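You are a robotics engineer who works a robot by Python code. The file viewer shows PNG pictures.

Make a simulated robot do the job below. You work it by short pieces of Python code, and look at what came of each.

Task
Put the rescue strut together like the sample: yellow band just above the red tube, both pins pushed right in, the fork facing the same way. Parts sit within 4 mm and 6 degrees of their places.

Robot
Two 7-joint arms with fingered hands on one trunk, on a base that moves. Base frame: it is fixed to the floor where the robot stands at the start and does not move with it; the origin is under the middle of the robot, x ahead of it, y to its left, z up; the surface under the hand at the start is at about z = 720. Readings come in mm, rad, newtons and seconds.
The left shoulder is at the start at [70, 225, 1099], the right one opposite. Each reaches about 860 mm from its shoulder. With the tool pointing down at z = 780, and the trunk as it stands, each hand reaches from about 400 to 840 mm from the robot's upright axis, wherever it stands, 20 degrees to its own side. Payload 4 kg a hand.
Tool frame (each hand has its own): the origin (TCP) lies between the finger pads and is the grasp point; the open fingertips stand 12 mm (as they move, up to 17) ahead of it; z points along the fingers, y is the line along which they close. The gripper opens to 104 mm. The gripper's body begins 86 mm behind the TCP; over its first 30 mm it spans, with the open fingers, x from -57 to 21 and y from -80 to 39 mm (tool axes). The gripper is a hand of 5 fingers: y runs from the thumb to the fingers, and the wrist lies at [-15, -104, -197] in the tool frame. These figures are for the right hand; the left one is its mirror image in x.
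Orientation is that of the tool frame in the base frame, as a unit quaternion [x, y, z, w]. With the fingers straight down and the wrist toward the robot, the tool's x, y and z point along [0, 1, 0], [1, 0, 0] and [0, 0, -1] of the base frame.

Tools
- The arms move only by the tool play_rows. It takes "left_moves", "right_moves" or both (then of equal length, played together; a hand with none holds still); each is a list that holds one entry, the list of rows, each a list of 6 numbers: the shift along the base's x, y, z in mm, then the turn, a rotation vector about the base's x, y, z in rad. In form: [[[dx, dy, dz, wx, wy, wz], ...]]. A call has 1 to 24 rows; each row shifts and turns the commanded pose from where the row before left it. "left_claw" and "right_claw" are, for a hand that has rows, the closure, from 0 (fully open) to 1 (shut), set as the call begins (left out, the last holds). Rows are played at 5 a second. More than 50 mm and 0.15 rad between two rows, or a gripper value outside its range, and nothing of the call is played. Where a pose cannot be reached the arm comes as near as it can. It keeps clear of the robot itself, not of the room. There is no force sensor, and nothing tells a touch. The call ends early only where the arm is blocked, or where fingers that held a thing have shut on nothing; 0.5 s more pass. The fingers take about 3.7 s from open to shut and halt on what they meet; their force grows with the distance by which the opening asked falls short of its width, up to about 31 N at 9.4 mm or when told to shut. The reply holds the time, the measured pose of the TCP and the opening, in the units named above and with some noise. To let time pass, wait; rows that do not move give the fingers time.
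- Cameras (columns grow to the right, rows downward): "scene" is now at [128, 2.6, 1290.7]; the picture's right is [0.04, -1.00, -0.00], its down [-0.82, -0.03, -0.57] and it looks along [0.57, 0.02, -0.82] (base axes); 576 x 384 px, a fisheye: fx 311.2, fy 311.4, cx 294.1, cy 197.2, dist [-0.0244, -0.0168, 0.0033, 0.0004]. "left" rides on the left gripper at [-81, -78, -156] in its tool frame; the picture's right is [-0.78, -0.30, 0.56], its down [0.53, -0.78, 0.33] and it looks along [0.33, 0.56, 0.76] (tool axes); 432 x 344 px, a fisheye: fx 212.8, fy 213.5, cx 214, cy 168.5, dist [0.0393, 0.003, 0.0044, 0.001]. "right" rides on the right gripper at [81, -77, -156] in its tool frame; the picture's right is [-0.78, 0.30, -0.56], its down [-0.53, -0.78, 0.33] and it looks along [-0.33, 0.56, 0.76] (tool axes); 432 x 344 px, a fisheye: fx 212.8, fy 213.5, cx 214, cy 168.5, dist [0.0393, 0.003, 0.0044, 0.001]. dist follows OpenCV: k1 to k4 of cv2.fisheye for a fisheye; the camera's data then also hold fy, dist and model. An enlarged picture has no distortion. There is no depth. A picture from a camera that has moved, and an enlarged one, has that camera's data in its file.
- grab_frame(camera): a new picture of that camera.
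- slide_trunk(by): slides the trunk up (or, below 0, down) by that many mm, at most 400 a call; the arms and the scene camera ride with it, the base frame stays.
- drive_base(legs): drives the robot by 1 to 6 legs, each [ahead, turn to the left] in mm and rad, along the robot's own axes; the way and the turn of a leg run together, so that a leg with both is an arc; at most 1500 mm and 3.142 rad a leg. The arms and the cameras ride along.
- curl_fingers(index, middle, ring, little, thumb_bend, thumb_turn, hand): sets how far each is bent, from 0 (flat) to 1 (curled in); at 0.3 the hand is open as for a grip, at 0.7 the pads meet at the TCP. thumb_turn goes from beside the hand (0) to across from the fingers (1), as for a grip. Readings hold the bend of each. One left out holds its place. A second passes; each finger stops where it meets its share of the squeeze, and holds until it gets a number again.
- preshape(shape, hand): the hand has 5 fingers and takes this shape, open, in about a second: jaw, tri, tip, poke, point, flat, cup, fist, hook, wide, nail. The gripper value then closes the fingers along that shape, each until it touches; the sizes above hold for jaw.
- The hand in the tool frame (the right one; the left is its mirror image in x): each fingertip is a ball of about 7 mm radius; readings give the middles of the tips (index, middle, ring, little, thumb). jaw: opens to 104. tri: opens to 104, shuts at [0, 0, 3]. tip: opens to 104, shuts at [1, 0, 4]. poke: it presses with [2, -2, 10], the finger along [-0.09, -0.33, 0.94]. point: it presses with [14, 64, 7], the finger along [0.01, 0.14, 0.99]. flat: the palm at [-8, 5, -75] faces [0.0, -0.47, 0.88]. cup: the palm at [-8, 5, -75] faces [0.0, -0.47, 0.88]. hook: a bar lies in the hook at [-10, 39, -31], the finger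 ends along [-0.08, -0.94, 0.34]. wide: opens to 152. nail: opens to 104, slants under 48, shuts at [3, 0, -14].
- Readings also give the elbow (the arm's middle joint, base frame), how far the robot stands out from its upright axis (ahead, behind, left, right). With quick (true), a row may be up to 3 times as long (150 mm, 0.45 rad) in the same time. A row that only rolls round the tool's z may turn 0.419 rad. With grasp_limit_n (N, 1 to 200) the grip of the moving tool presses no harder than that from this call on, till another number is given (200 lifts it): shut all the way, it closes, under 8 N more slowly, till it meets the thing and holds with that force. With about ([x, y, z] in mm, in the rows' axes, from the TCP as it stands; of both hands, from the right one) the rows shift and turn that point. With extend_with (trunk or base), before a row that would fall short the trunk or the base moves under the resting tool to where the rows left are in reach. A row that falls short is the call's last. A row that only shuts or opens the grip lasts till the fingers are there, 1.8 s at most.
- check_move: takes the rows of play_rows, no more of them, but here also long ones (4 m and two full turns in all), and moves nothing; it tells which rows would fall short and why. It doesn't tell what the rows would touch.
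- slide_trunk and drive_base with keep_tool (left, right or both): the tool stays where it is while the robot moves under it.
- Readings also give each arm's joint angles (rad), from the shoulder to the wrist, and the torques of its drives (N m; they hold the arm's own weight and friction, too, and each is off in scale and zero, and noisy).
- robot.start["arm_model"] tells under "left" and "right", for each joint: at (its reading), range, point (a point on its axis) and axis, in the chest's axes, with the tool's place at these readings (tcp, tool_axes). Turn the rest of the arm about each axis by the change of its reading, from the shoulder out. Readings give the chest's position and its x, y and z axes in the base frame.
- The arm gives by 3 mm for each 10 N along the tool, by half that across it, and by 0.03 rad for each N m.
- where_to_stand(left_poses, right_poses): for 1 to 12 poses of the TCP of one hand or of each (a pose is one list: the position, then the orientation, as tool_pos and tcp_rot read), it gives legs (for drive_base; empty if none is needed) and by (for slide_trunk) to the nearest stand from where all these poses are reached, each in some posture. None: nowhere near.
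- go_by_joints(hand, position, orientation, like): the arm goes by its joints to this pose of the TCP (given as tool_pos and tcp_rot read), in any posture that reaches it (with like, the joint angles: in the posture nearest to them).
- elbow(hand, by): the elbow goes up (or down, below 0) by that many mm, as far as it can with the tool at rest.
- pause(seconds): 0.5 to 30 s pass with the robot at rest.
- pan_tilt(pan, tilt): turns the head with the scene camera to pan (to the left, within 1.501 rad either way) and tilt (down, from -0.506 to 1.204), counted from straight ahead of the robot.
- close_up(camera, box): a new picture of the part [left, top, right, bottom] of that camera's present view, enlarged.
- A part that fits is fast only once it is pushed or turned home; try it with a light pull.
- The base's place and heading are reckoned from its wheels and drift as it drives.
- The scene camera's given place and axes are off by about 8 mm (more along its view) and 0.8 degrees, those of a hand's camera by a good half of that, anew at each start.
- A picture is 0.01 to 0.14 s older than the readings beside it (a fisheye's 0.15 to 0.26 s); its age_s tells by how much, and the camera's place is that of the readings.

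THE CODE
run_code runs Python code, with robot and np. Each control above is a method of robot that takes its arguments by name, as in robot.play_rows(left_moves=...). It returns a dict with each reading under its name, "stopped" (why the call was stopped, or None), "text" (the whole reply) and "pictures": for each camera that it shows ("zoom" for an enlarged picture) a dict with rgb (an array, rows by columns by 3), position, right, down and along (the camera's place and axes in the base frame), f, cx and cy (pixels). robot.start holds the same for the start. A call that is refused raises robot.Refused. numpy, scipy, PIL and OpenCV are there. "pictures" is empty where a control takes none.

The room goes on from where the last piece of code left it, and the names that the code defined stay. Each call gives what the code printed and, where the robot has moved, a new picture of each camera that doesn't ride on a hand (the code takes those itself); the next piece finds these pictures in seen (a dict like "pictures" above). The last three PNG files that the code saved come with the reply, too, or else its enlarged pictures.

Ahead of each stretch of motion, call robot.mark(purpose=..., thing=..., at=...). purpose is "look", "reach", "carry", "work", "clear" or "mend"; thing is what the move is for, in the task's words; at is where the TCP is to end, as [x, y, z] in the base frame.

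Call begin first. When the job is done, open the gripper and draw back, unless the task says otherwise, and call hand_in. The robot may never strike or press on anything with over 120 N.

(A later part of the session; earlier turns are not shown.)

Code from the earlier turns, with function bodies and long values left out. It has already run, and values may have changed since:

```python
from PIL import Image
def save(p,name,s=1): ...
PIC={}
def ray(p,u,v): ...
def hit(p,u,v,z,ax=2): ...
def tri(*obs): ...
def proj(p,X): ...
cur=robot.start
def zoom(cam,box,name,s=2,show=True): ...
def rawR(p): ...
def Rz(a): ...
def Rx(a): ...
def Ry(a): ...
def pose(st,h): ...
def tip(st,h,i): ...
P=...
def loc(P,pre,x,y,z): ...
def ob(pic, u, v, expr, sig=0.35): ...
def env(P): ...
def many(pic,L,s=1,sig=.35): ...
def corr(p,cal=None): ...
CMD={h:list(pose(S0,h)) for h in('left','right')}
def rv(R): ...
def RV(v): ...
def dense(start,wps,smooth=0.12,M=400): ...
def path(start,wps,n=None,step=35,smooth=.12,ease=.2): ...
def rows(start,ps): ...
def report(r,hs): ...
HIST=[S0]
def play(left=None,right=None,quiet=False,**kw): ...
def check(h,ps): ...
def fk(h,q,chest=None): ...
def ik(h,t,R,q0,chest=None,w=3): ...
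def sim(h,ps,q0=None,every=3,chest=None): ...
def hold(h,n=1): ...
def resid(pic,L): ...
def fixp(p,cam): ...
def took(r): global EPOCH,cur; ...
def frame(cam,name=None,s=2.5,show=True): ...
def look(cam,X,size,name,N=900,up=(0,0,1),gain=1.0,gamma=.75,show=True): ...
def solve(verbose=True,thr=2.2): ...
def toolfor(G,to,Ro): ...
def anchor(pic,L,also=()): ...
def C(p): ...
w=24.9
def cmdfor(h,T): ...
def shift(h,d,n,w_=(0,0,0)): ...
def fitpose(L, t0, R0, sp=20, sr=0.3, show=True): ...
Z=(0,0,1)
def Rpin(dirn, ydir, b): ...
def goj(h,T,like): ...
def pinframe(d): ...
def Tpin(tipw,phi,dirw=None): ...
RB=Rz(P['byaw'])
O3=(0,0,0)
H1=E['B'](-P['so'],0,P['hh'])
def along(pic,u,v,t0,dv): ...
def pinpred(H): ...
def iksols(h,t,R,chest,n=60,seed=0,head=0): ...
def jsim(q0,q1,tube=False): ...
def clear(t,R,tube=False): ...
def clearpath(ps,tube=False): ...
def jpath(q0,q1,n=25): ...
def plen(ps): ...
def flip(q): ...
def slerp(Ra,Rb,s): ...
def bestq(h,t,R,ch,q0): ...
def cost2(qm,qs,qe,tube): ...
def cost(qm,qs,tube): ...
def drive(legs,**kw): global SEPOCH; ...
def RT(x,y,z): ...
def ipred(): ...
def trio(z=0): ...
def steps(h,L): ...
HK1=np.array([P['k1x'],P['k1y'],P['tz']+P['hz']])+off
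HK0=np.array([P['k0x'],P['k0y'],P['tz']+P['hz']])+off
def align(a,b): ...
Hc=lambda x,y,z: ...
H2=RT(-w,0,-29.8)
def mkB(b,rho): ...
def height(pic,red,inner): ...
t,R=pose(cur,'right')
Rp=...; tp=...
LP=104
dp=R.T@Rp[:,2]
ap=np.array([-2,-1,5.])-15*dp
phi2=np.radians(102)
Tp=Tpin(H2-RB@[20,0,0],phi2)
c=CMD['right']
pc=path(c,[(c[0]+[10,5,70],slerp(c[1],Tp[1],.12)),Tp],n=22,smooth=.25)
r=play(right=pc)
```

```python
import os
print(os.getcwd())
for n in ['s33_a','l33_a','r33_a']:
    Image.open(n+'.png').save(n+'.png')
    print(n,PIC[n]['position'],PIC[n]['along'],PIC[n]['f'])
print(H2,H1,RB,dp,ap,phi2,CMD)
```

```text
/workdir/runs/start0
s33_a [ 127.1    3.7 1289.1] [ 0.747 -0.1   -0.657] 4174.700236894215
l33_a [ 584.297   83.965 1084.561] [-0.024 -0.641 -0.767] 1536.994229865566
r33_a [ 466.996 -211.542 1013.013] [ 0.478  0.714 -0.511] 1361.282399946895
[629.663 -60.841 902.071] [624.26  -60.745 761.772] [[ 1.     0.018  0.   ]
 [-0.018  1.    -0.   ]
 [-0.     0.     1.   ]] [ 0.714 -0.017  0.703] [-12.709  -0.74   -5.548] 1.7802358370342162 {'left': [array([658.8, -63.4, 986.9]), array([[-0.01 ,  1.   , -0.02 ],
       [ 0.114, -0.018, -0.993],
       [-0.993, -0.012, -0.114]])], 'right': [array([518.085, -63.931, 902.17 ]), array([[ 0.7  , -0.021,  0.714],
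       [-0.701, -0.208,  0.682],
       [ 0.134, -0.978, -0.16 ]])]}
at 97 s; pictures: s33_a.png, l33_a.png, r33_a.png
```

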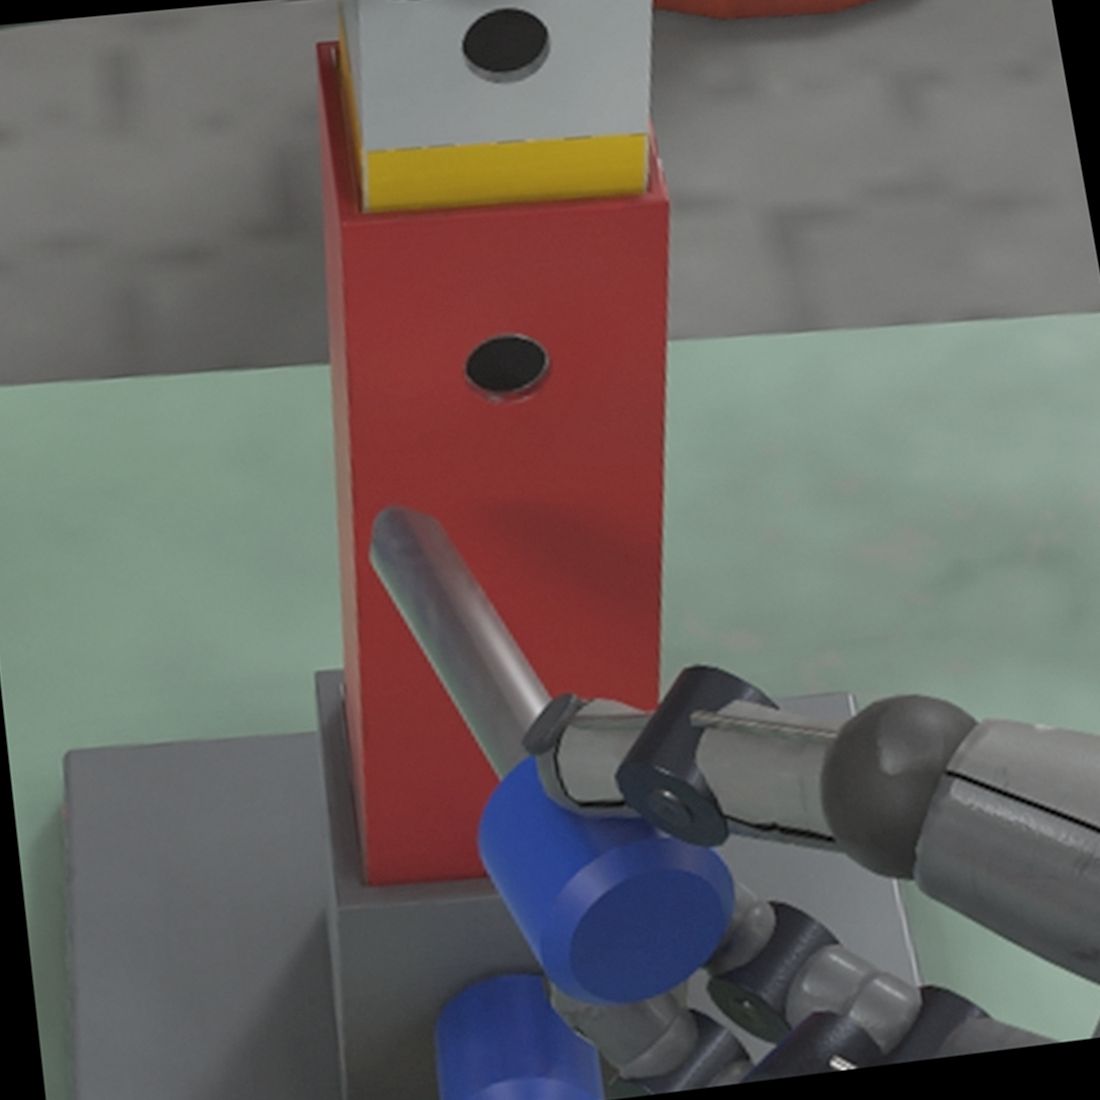

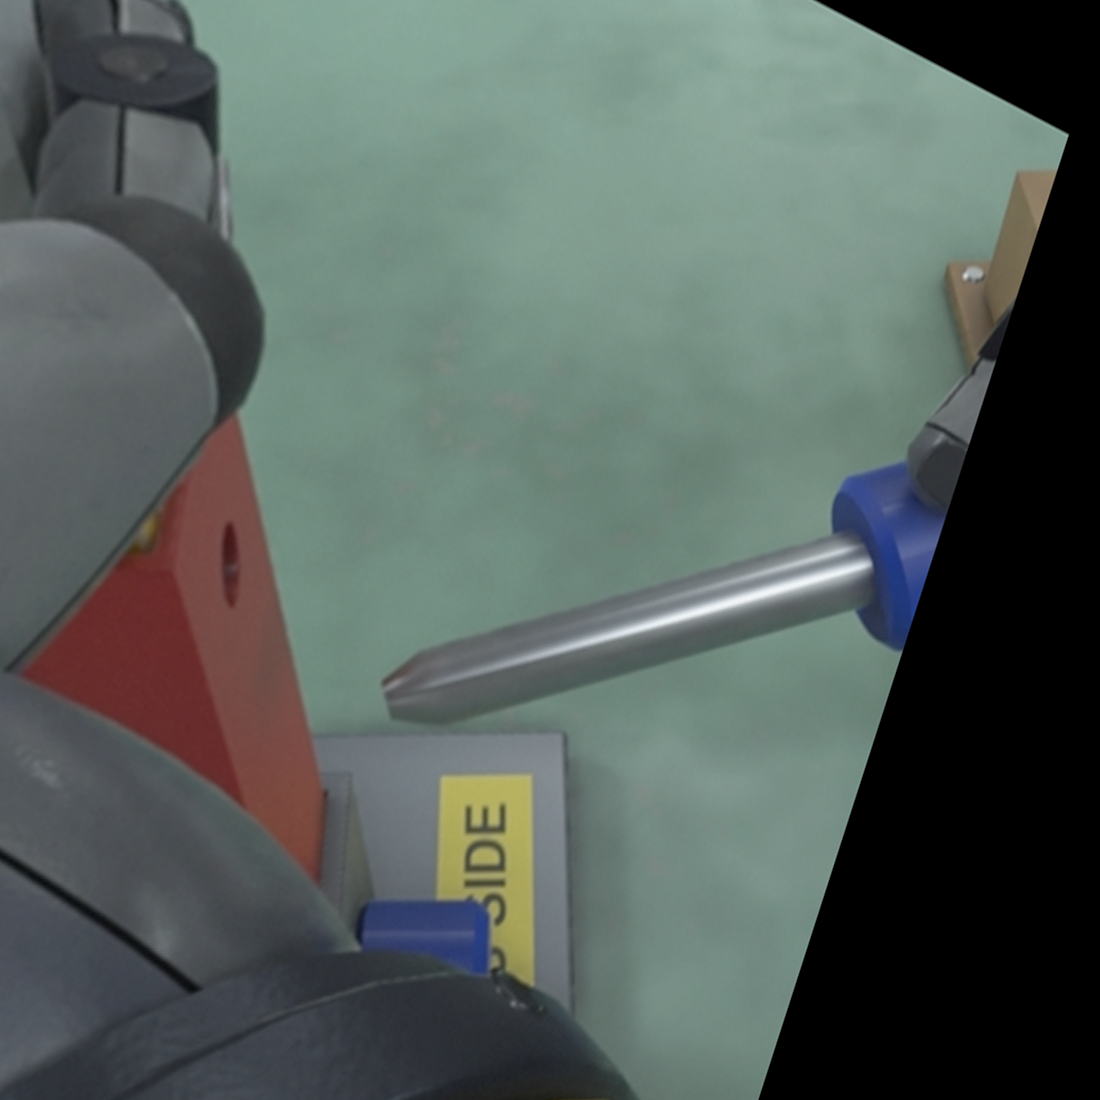

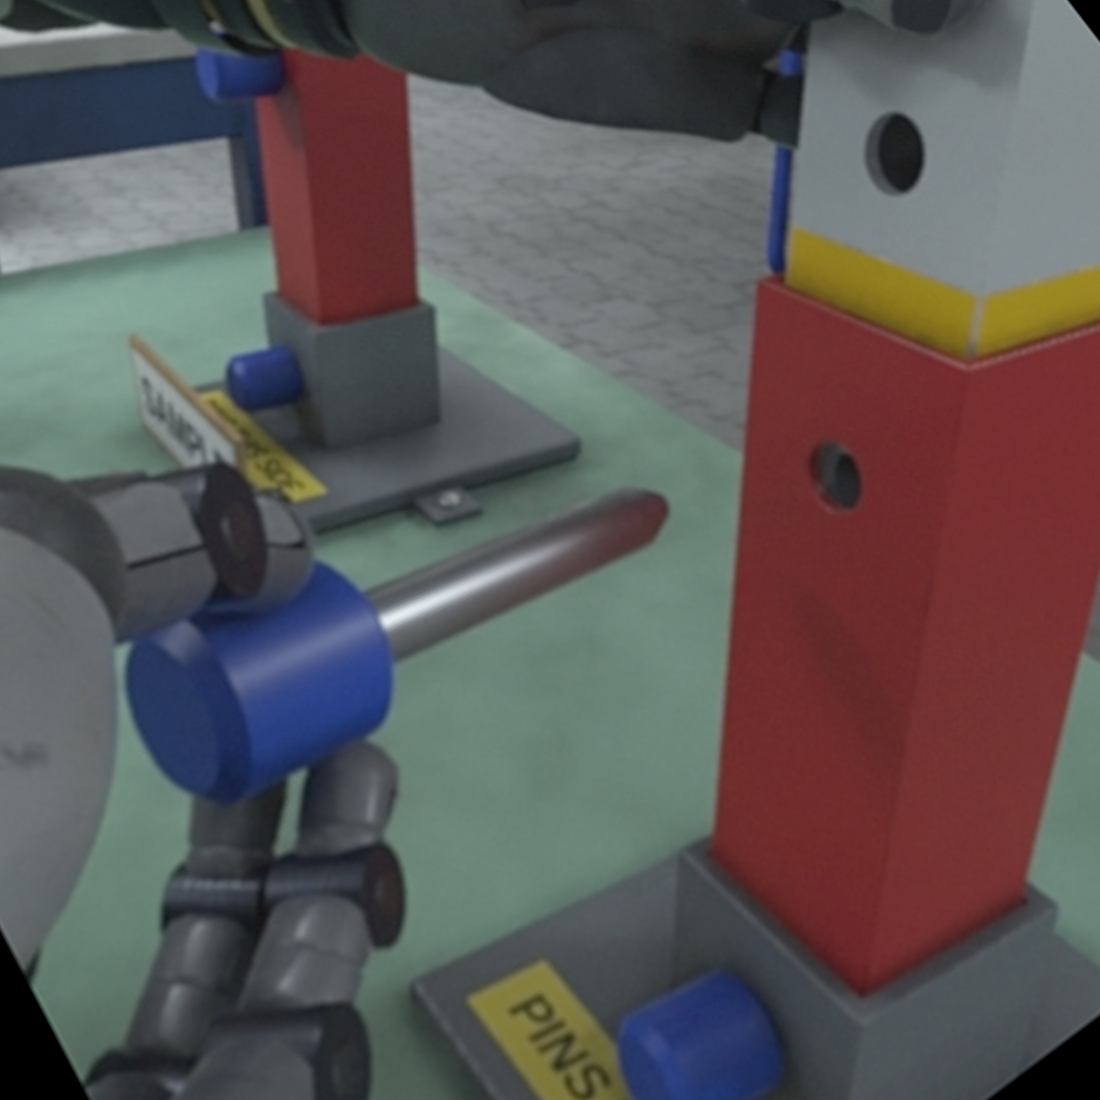

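```python
anchor('s33_a',[(507,369,H2),(343,223,RT(-w,w,0)),(670,203,RT(-w,-w,0))])
anchor('l33_a',[(231,564,H2),(174,568,RT(-w,w,0))])
anchor('r33_a',[(836,477,H2),(758,281,RT(-w,w,0)),(968,368,RT(-w,-w,0))])
height('s33_a',(507,369),(506,45)); height('r33_a',(836,477),(895,154))
t,R=pose(cur,'right')
t0=t+R@(ap+LP*dp); R0=R@pinframe(dp)
tp,Rp=fitpose([('s33_a',406,541,[0,0,-9.5]),('s33_a',512,722,O3,Z),('s33_a',647,928,[0,0,-105]),
 ('l33_a',387,698,O3),('l33_a',432,686,O3,Z),('l33_a',858,570,O3,Z),
 ('r33_a',662,512,O3),('r33_a',632,520,O3,Z),('r33_a',385,626,O3,Z),('r33_a',173,721,[0,0,-105])],t0,R0,sp=50,sr=.6)
print(RB.T@(tp-H2),RB.T@Rp[:,2])
dpn=R.T@Rp[:,2]; apn=R.T@(tp-t)-LP*dpn; print(dpn,apn)
print({k:cur[k] for k in cur if 'right' in k})
print([R.T@(tip(cur,'right',i)-t) for i in range(5)])
```

```text
s33_a shift [ 0.143 -0.225  0.233] spread [0.14 0.23 0.12]
l33_a shift [ 0.951 -0.343  0.528] spread [0.09 0.09]
r33_a shift [-0.732  0.772  0.037] spread [0.35 0.6  0.34]
s33_a inner hole above red hole by -2.006573975622217 dy -0.6590272516648383 [0.    0.138 0.015]
r33_a inner hole above red hole by -3.1069562285730115 dy -0.9829653863671979 [ 0.    -0.013  0.397]
res mm [1.02 0.61 0.42 1.44 0.17 0.77 0.84 0.02 0.18 1.  ] sd [0.178 0.171 0.197 0.596 0.064 0.03 ]
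[-22.841  20.494  -8.36 ] [ 0.966  0.248 -0.097]
[0.503 0.023 0.866] [-10.017  -2.382  -9.66 ]
{'right_tool_pos': [520.1, -64.9, 901.2], 'right_tcp_rot': [0.72, -0.252, 0.295, -0.575], 'right_opening': 21.1, 'right_shape': 'tri', 'right_bend': [0.63, 0.62, 1.0, 1.0, 0.61, 1.0], 'right_fingertips': [[9.5, 16.3, 4.3], [-8.8, 17.1, 3.7], [-25.4, -4.0, -65.4], [-37.0, -6.0, -70.1], [1.4, -19.3, 3.5]], 'right_joint angles': [0.36, 0.182, -0.319, 2.25, 0.476, -1.723, 2.937], 'right_joint torques': [11.43, -0.41, 2.52, 5.67, -0.06, 1.04, 0.07], 'right_elbow': [201.5, -276.8, 800.1], "right joints allow a turn about the tool's z of": [0.524, -6.283]}
[array([ 9.5, 16.3,  4.3]), array([-8.8, 17.1,  3.7]), array([-25.4,  -4. , -65.4]), array([-37. ,  -6. , -70.1]), array([  1.4, -19.3,   3.5])]
at 97 s; pictures: none, as the robot has not moved
```

```python
dp,ap=dpn/np.linalg.norm(dpn),apn
for ph in [95,102,108]:
    T=cmdfor('right',Tpin(H2+RB@[-3,0,0],np.radians(ph)))
    ps=path(CMD['right'],[T],n=5)
    print(ph,T[0],rv(T[1]@CMD['right'][1].T)); check('right',ps)
    print(sim('right',ps,np.array(cur['right_joint angles']),5))
```

```text
95 [534.027 -62.189 901.304] [ 0.124 -0.084 -0.256]
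every row is in reach
right fingertips at the last pose, as now bent (base frame): [[543.0, -70.0, 887.0], [534.0, -54.0, 884.0], [466.0, -73.0, 905.0], [456.0, -64.0, 906.0], [538.0, -60.0, 922.0]]
0 [ 0.34  0.17 -0.33  2.26  0.43 -1.69  2.96] e0.0 elb [ 196. -274.  795.] wr [ 366. -163. 1030.]
4 [ 0.21 -0.01 -0.33  2.26  0.13 -1.56  3.  ] e0.0 elb [ 158. -216.  779.] wr [ 352. -137. 1008.]
[ 0.214 -0.01  -0.327  2.262  0.134 -1.558  3.002]
102 [534.024 -62.372 901.801] [ 0.003 -0.097 -0.25 ]
every row is in reach
right fingertips at the last pose, as now bent (base frame): [[543.0, -72.0, 888.0], [534.0, -57.0, 884.0], [466.0, -72.0, 907.0], [456.0, -64.0, 907.0], [538.0, -58.0, 922.0]]
0 [ 0.35  0.17 -0.34  2.26  0.42 -1.7   2.96] e0.0 elb [ 198. -275.  796.] wr [ 366. -160. 1032.]
4 [ 0.27  0.02 -0.4   2.26  0.06 -1.63  3.  ] e0.0 elb [ 175. -225.  784.] wr [ 352. -123. 1017.]
[ 0.268  0.023 -0.397  2.256  0.061 -1.635  3.002]
108 [534.022 -62.478 902.243] [-0.102 -0.108 -0.245]
every row is in reach
right fingertips at the last pose, as now bent (base frame): [[543.0, -74.0, 890.0], [534.0, -59.0, 884.0], [466.0, -72.0, 909.0], [456.0, -64.0, 908.0], [538.0, -57.0, 922.0]]
0 [ 0.35  0.17 -0.35  2.26  0.41 -1.71  2.96] e0.0 elb [ 200. -275.  797.] wr [ 366. -158. 1033.]
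4 [ 0.32  0.05 -0.46  2.25  0.01 -1.7   3.  ] e0.0 elb [ 190. -233.  789.] wr [ 353. -111. 1024.]
[ 0.318  0.052 -0.462  2.245  0.006 -1.7    3.002]
at 97 s; pictures: scene
```

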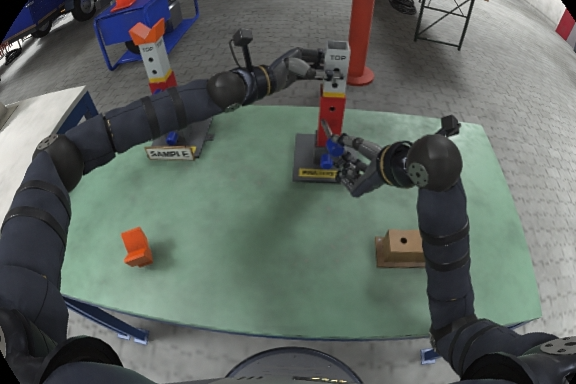

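```python
for ph in [95,102,110,120]:
    T=cmdfor('right',Tpin(H2+RB@[-3,0,0],np.radians(ph)))
    T2=cmdfor('right',Tpin(H2+RB@[83,0,0],np.radians(ph)))
    ps=path(CMD['right'],[T],n=5)+path(T,[T2],n=8)
    print(ph); check('right',ps)
    sim('right',ps,np.array(cur['right_joint angles']),4)
```

```text
95
every row is in reach
right fingertips at the last pose, as now bent (base frame): [[629.0, -71.0, 887.0], [621.0, -56.0, 884.0], [552.0, -74.0, 905.0], [542.0, -66.0, 906.0], [624.0, -62.0, 922.0]]
0 [ 0.34  0.17 -0.33  2.26  0.43 -1.69  2.96] e0.0 elb [ 196. -274.  795.] wr [ 366. -163. 1030.]
4 [ 0.21 -0.01 -0.33  2.26  0.13 -1.56  3.  ] e0.0 elb [ 158. -216.  779.] wr [ 352. -137. 1008.]
8 [ 0.31 -0.02 -0.29  2.12  0.17 -1.51  2.98] e0.0 elb [ 189. -214.  789.] wr [ 395. -137. 1008.]
12 [ 0.41 -0.03 -0.26  1.96  0.2  -1.46  2.95] e0.0 elb [ 218. -212.  802.] wr [ 438. -138. 1008.]
102
every row is in reach
right fingertips at the last pose, as now bent (base frame): [[629.0, -73.0, 888.0], [620.0, -58.0, 884.0], [552.0, -74.0, 907.0], [542.0, -65.0, 907.0], [624.0, -60.0, 922.0]]
0 [ 0.35  0.17 -0.34  2.26  0.42 -1.7   2.96] e0.0 elb [ 198. -275.  796.] wr [ 366. -160. 1032.]
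4 [ 0.27  0.02 -0.4   2.26  0.06 -1.63  3.  ] e0.0 elb [ 175. -225.  784.] wr [ 352. -123. 1017.]
8 [ 0.36  0.01 -0.36  2.11  0.1  -1.58  2.98] e0.0 elb [ 202. -222.  794.] wr [ 395. -124. 1017.]
12 [ 0.45  0.   -0.33  1.96  0.14 -1.52  2.95] e0.0 elb [ 229. -220.  808.] wr [ 438. -125. 1017.]
110
every row is in reach
right fingertips at the last pose, as now bent (base frame): [[629.0, -76.0, 890.0], [620.0, -61.0, 884.0], [552.0, -73.0, 909.0], [542.0, -65.0, 908.0], [624.0, -57.0, 922.0]]
0 [ 0.36  0.17 -0.35  2.26  0.41 -1.72  2.96] e0.0 elb [ 201. -275.  798.] wr [ 366. -158. 1033.]
4 [ 0.34  0.06 -0.48  2.24 -0.01 -1.72  3.  ] e0.0 elb [ 195. -236.  791.] wr [ 353. -107. 1026.]
8 [ 0.42  0.05 -0.44  2.1   0.03 -1.66  2.98] e0.0 elb [ 219. -233.  803.] wr [ 396. -108. 1026.]
12 [ 0.5   0.04 -0.41  1.95  0.07 -1.59  2.95] e0.0 elb [ 244. -229.  816.] wr [ 439. -108. 1026.]
120
every row is in reach
right fingertips at the last pose, as now bent (base frame): [[629.0, -78.0, 893.0], [620.0, -65.0, 884.0], [552.0, -72.0, 911.0], [542.0, -64.0, 909.0], [624.0, -54.0, 921.0]]
0 [ 0.37  0.18 -0.37  2.26  0.39 -1.73  2.96] e0.0 elb [ 204. -276.  800.] wr [ 365. -155. 1036.]
4 [ 0.43  0.11 -0.6   2.21 -0.08 -1.83  3.  ] e0.0 elb [ 222. -250.  805.] wr [ 353.  -85. 1033.]
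8 [ 0.5   0.1  -0.56  2.07 -0.03 -1.75  2.98] e0.0 elb [ 242. -246.  816.] wr [ 396.  -85. 1033.]
12 [ 0.57  0.08 -0.52  1.92  0.   -1.67  2.95] e0.0 elb [ 263. -242.  830.] wr [ 439.  -86. 1033.]
at 97 s; pictures: scene
```

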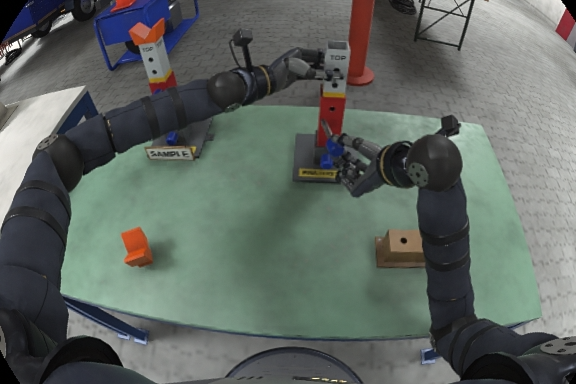

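```python
phi2=np.radians(105)
T=cmdfor('right',Tpin(H2+RB@[-3,0,0.5],phi2))
robot.mark(purpose='carry',thing='upper pin',at=[float(x) for x in T[0]])
r=play(right=path(CMD['right'],[T],n=6),left=shift('left',[0,0,2.8],6))
pinpred(H2)
look('scene',H2+[-35,0,5],170,'s34_a',N=1100)
look('left',H2+[-35,0,0],170,'l34_a',N=1100)
look('right',H2+[-45,0,0],200,'r34_a',N=1100)
```

```text
t 99.1 stopped None chest [-0.2, -0.2, 1096.6] base [-2.4, 1.1, -0.004]
left [659.1 -64.  989. ] err [ 0.3 -0.6 -0.7] [-0.003 -0.004 -0.   ] open 28.4 
  q [1.354, 0.513, -1.546, 1.44, -2.318, -0.016, -1.061] elbow [360.6, 370.0, 1034.8] 
  tq [19.69, -1.28, 9.64, 2.34, 0.09, -1.55, 0.0]
right [534.6 -62.6 902.8] err [ 0.577 -0.169  0.279] [-0.001  0.001  0.   ] open 20.1 
  q [0.302, 0.051, -0.429, 2.248, 0.044, -1.669, 3.012] elbow [181.7, -233.2, 788.9] 
  tq [11.44, -2.32, 1.53, 6.2, -0.34, 1.02, 0.13]
pred tip [-4.466  1.02   1.903] [1.    0.003 0.002]
at 99 s; pictures: scene, s34_a.png, l34_a.png, r34_a.png
```

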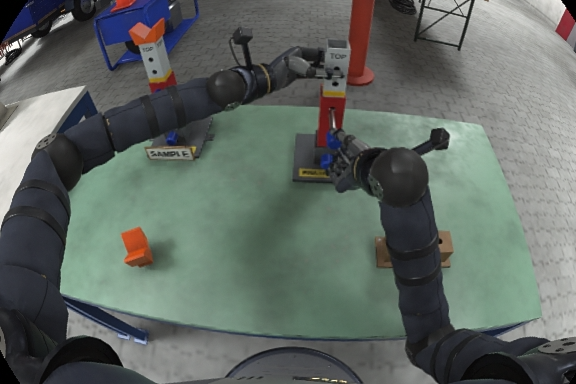

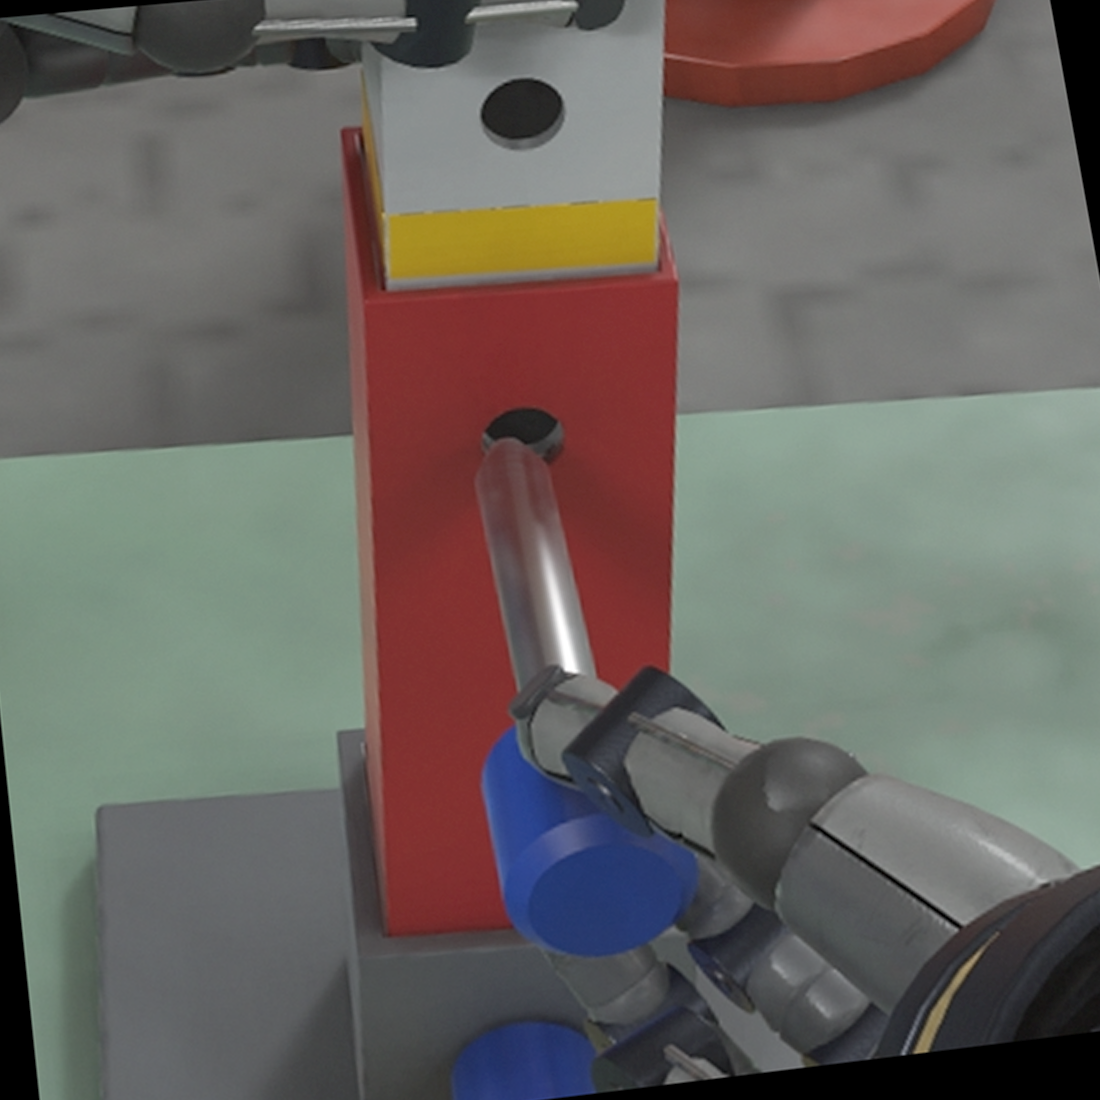

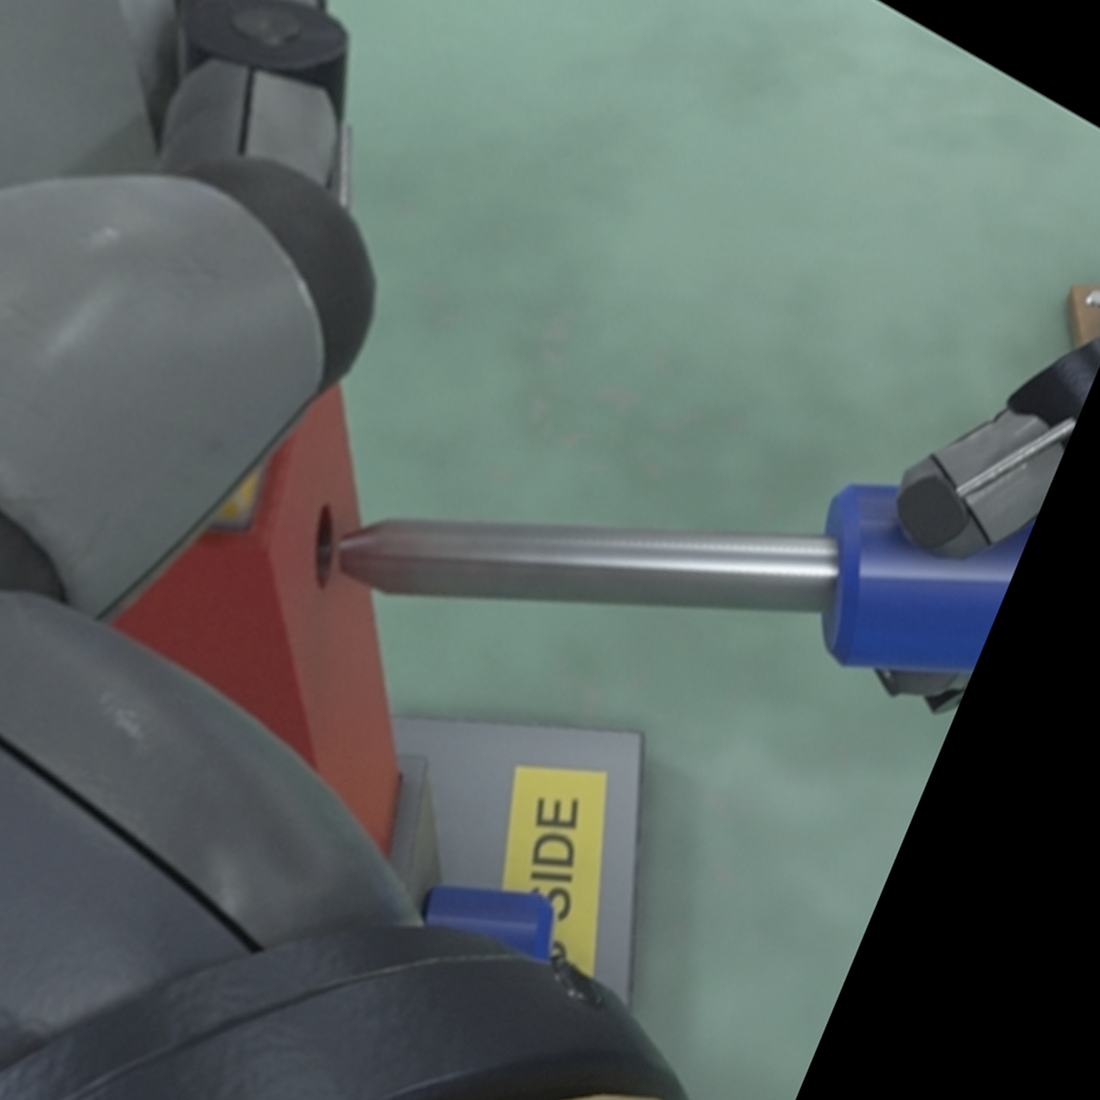

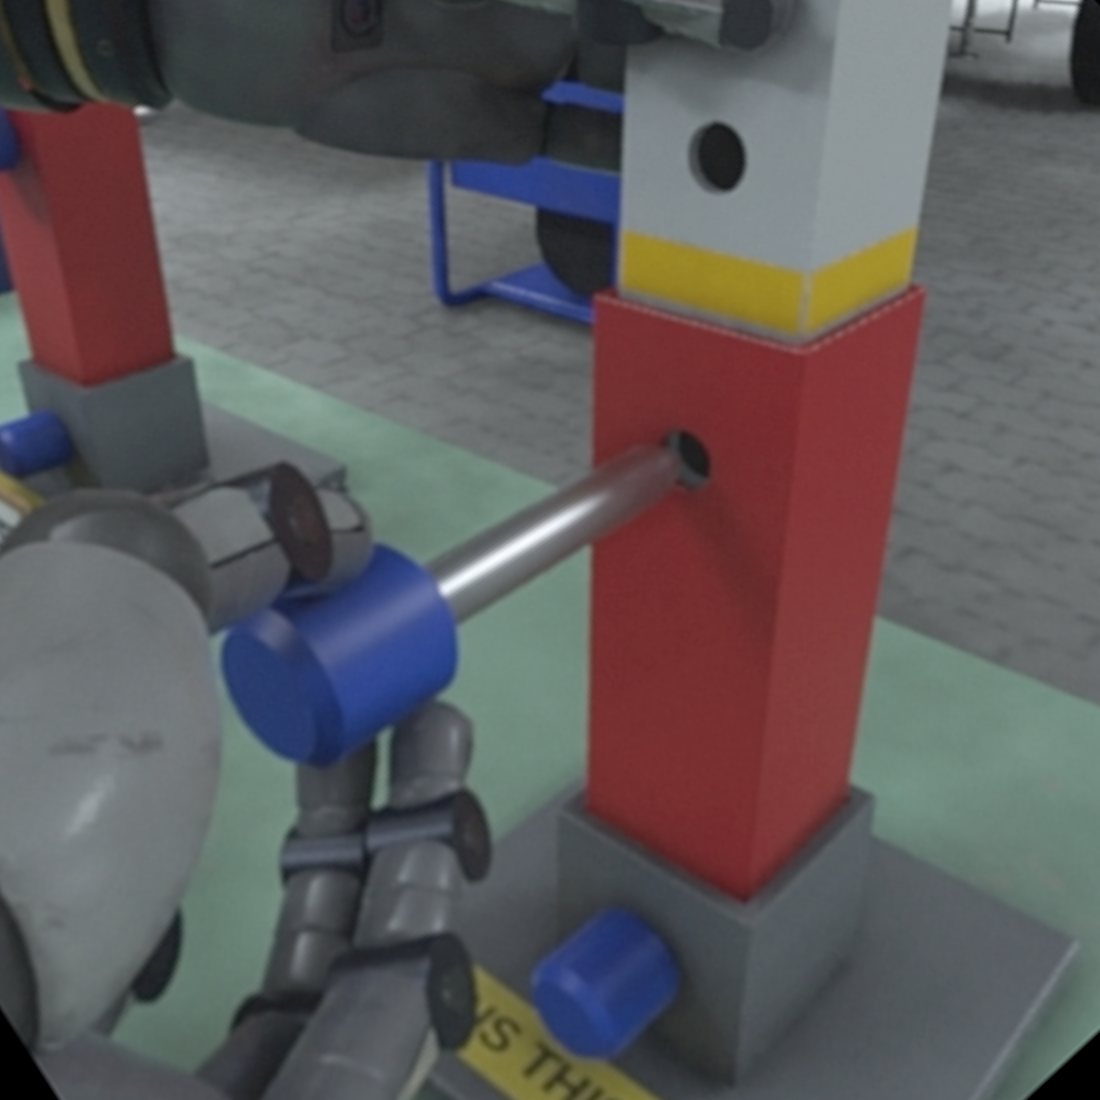

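```python
anchor('s34_a',[(523,440,H2),(364,301,RT(-w,w,0)),(679,281,RT(-w,-w,0))])
anchor('l34_a',[(324,546,H2),(268,548,RT(-w,w,0))])
anchor('r34_a',[(685,460,H2),(594,296,RT(-w,w,0)),(803,351,RT(-w,-w,0))])
height('s34_a',(523,440),(523,114)); height('r34_a',(685,460),(716,157))
t,R=pose(cur,'right')
t0=t+R@(ap+LP*dp); R0=R@pinframe(dp)
tp,Rp=fitpose([('s34_a',513,478,[0,0,-9.5]),('s34_a',553,660,O3,Z),('s34_a',605,888,[0,0,-105]),
 ('l34_a',340,551,O3),('l34_a',388,556,O3,Z),('l34_a',825,573,O3,Z),
 ('r34_a',675,463,O3),('r34_a',650,478,O3,Z),('r34_a',445,592,O3,Z),('r34_a',272,692,[0,0,-105])],t0,R0,sp=50,sr=.6)
print(RB.T@(tp-H2),RB.T@Rp[:,2], RB.T@(tp-91*Rp[:,2]-H2))
dpn=R.T@Rp[:,2]; apn=R.T@(tp-t)-LP*dpn; print(dpn,apn)
```

```text
s34_a shift [ 0.272 -0.125  0.385] spread [0.04 0.05 0.02]
l34_a shift [-0.022 -0.667  0.531] spread [0.13 0.13]
r34_a shift [ 0.427 -1.445 -1.036] spread [0.18 0.39 0.4 ]
s34_a inner hole above red hole by 0.9246659098132852 dy -0.6770859703019667 [ 0.    -0.019  0.044]
r34_a inner hole above red hole by 0.7122302025408374 dy -0.38667901446099506 [ 0.    -0.184  0.12 ]
res mm [1.47 0.57 0.68 1.44 0.14 0.4  0.45 0.58 0.15 0.43] sd [0.193 0.168 0.196 0.6   0.004 0.005]
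[-1.33   1.636 -0.235] [ 1.     0.024 -0.014] [-92.295  -0.514   1.074]
[0.481 0.033 0.876] [-7.234 -1.443 -7.635]
at 99 s; pictures: none, as the robot has not moved
```

```python
dp,ap=dpn/np.linalg.norm(dpn),apn
Ts=[cmdfor('right',Tpin(H2+RB@[s,0,0.2],phi2)) for s in (-0.5,2,6,12,19,26,32)]
robot.mark(purpose='work',thing='upper pin',at=[float(x) for x in cmdfor('right',Tpin(H2+RB@[77,0,0.2],phi2))[0]])
r=play(right=Ts)
pinpred(H2)
look('scene',H2+[-25,0,5],150,'s35_a',N=900)
look('left',H2+[-25,0,0],150,'l35_a',N=900)
look('right',H2+[-35,0,0],170,'r35_a',N=900)
```

```text
t 101.0 stopped None chest [-0.2, -0.3, 1097.3] base [-2.5, 1.1, -0.004]
right [567.5 -62.8 905.1] err [ 0.24  -0.359  3.489] [0.001 0.004 0.   ] open 20.6 
  q [0.351, 0.012, -0.396, 2.142, 0.03, -1.618, 2.985] elbow [200.9, -216.9, 793.2] 
  tq [12.43, -3.45, 1.09, 6.78, -0.3, 1.06, 0.13]
pred tip [31.666 -0.18   3.134] [ 1.     0.    -0.003]
at 101 s; pictures: scene, s35_a.png, l35_a.png, r35_a.png
```

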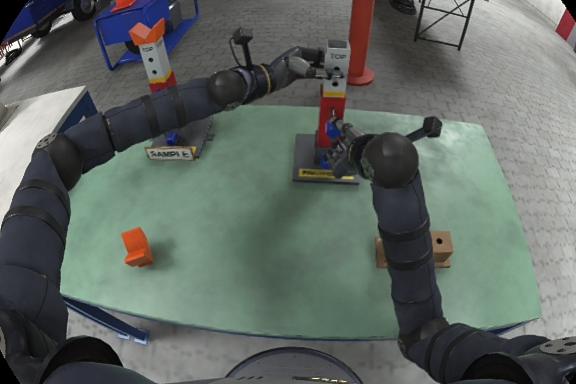

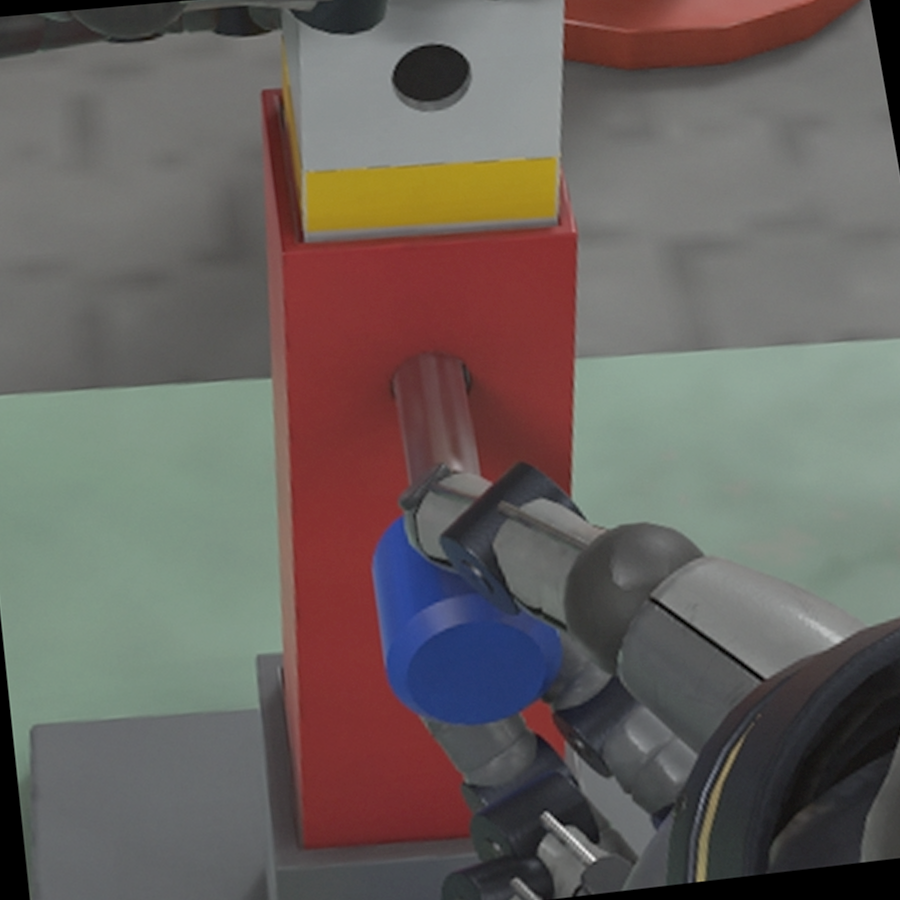

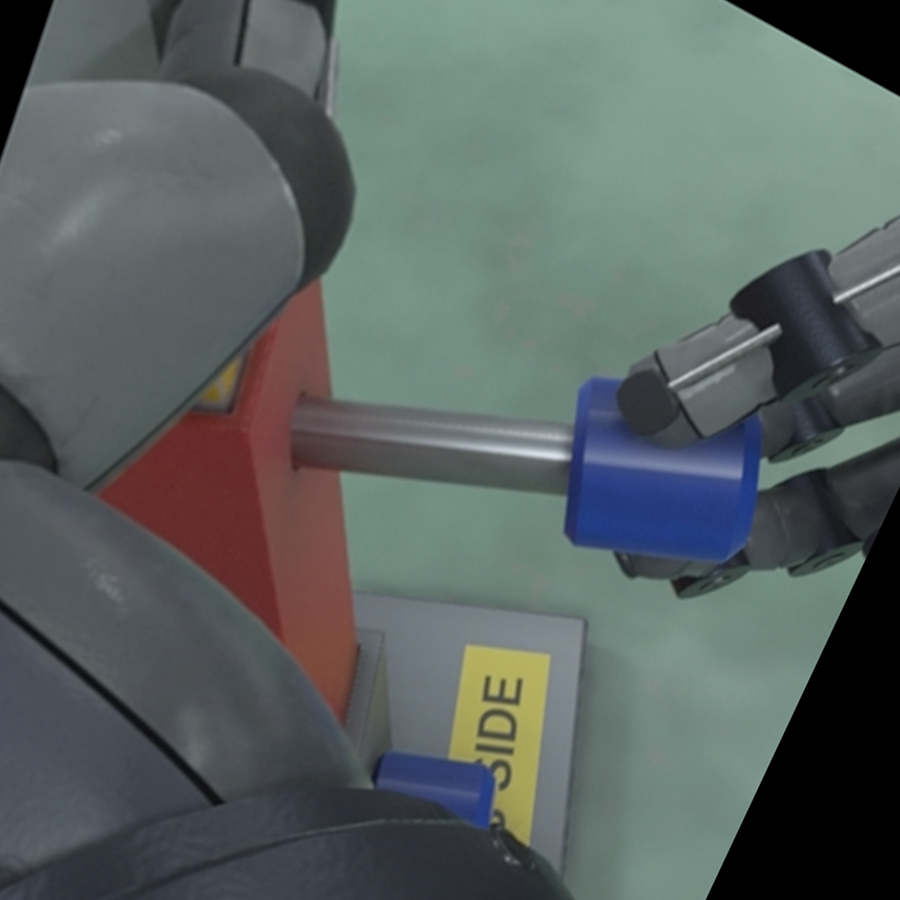

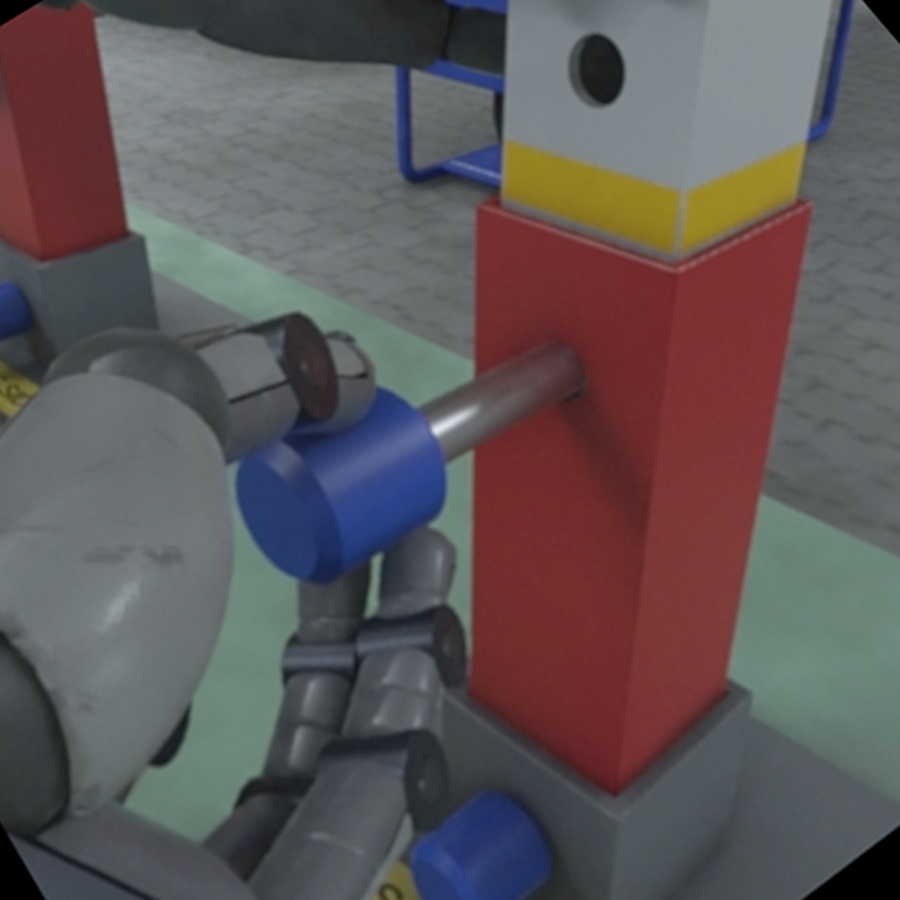

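```python
anchor('s35_a',[(283,253,RT(-w,w,0)),(577,234,RT(-w,-w,0))])
anchor('l35_a',[(246,432,RT(-w,w,0))])
anchor('r35_a',[(477,207,RT(-w,w,0)),(677,269,RT(-w,-w,0))])
t,R=pose(cur,'right')
t0=t+R@(ap+LP*dp); R0=R@pinframe(dp)
tp,Rp=fitpose([('s35_a',431,385,O3,Z),('s35_a',441,460,O3,Z),('s35_a',476,668,[0,0,-105]),
 ('l35_a',305,433,O3,Z),('l35_a',565,459,O3,Z),
 ('r35_a',560,371,O3,Z),('r35_a',435,433,O3,Z),('r35_a',279,513,[0,0,-105])],t0,R0,sp=50,sr=.6)
print(RB.T@(tp-H2),RB.T@Rp[:,2], RB.T@(tp-91*Rp[:,2]-H2))
dpn=R.T@Rp[:,2]; apn=R.T@(tp-t)-LP*dpn; print(dpn,apn)
print([ (np.round(h['right_tool_pos'],1),h['time'] if 'time' in h else None) for h in HIST[-4:]])
print(cur['right_fingertips'])
```

```text
s35_a shift [ 0.122 -0.285  0.221] spread [0.16 0.16]
l35_a shift [-0.685  0.494 -0.585] spread [0.]
r35_a shift [-0.171 -1.42  -2.424] spread [0.63 0.63]
res mm [0.2  0.14 0.45 0.05 0.09 0.08 0.25 0.38] sd [0.348 0.308 0.455 0.6   0.013 0.006]
[31.232  0.219 -0.134] [ 1.    -0.002 -0.012] [-59.761   0.385   0.957]
[0.48  0.042 0.876] [-8.508  0.642 -7.493]
[(array([ 318.6, -308.1,  785.4]), 92.5), (array([520.1, -64.9, 901.2]), 97.4), (array([534.6, -62.6, 902.8]), 99.1), (array([567.5, -62.8, 905.1]), 101.0)]
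[[7.8, 16.6, 4.1], [-8.8, 17.1, 3.7], [-25.6, -4.6, -65.4], [-36.7, -6.5, -70.4], [0.6, -20.1, 2.7]]
at 101 s; pictures: none, as the robot has not moved
```

```python
ex=RB@[1,0,0]
r=play(right=steps('right',[ex*s+[0,-0.2,-0.7] for s in (5,11,17,24,32,38,41)]))
look('scene',H2+[-10,0,5],130,'s36_a',N=900)
look('left',H2+[-15,0,0],110,'l36_a',N=900)
look('right',H2+[-15,0,0],130,'r36_a',N=900)
print(cur['right_fingertips']); report(r,['left'])
```

```text
t 102.9 stopped None chest [-0.2, -0.3, 1097.2] base [-2.5, 1.1, -0.004]
right [611.3 -65.  903. ] err [ 3.046 -1.632  2.089] [-0.001  0.004  0.002] open 23.0 
  q [0.433, 0.005, -0.363, 1.993, 0.066, -1.548, 2.962] elbow [220.8, -220.0, 808.7] 
  tq [13.51, -3.46, 1.38, 6.69, -0.26, 1.04, 0.08]
[[8.9, 15.9, 3.6], [-8.8, 17.1, 3.7], [-24.8, -6.2, -63.3], [-36.2, -6.7, -68.0], [-0.1, -20.7, 2.7]]
t 102.9 stopped None chest [-0.2, -0.3, 1097.2] base [-2.5, 1.1, -0.004]
left [659.9 -64.6 991. ] err [ 1.1 -1.2  1.3] [-0.005 -0.002 -0.   ] open 28.3 
  q [1.356, 0.511, -1.552, 1.436, -2.316, -0.019, -1.059] elbow [357.7, 369.3, 1038.1] 
  tq [20.24, -0.99, 9.75, 2.26, 0.1, -1.54, -0.02]
at 103 s; pictures: scene, s36_a.png, l36_a.png, r36_a.png
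```

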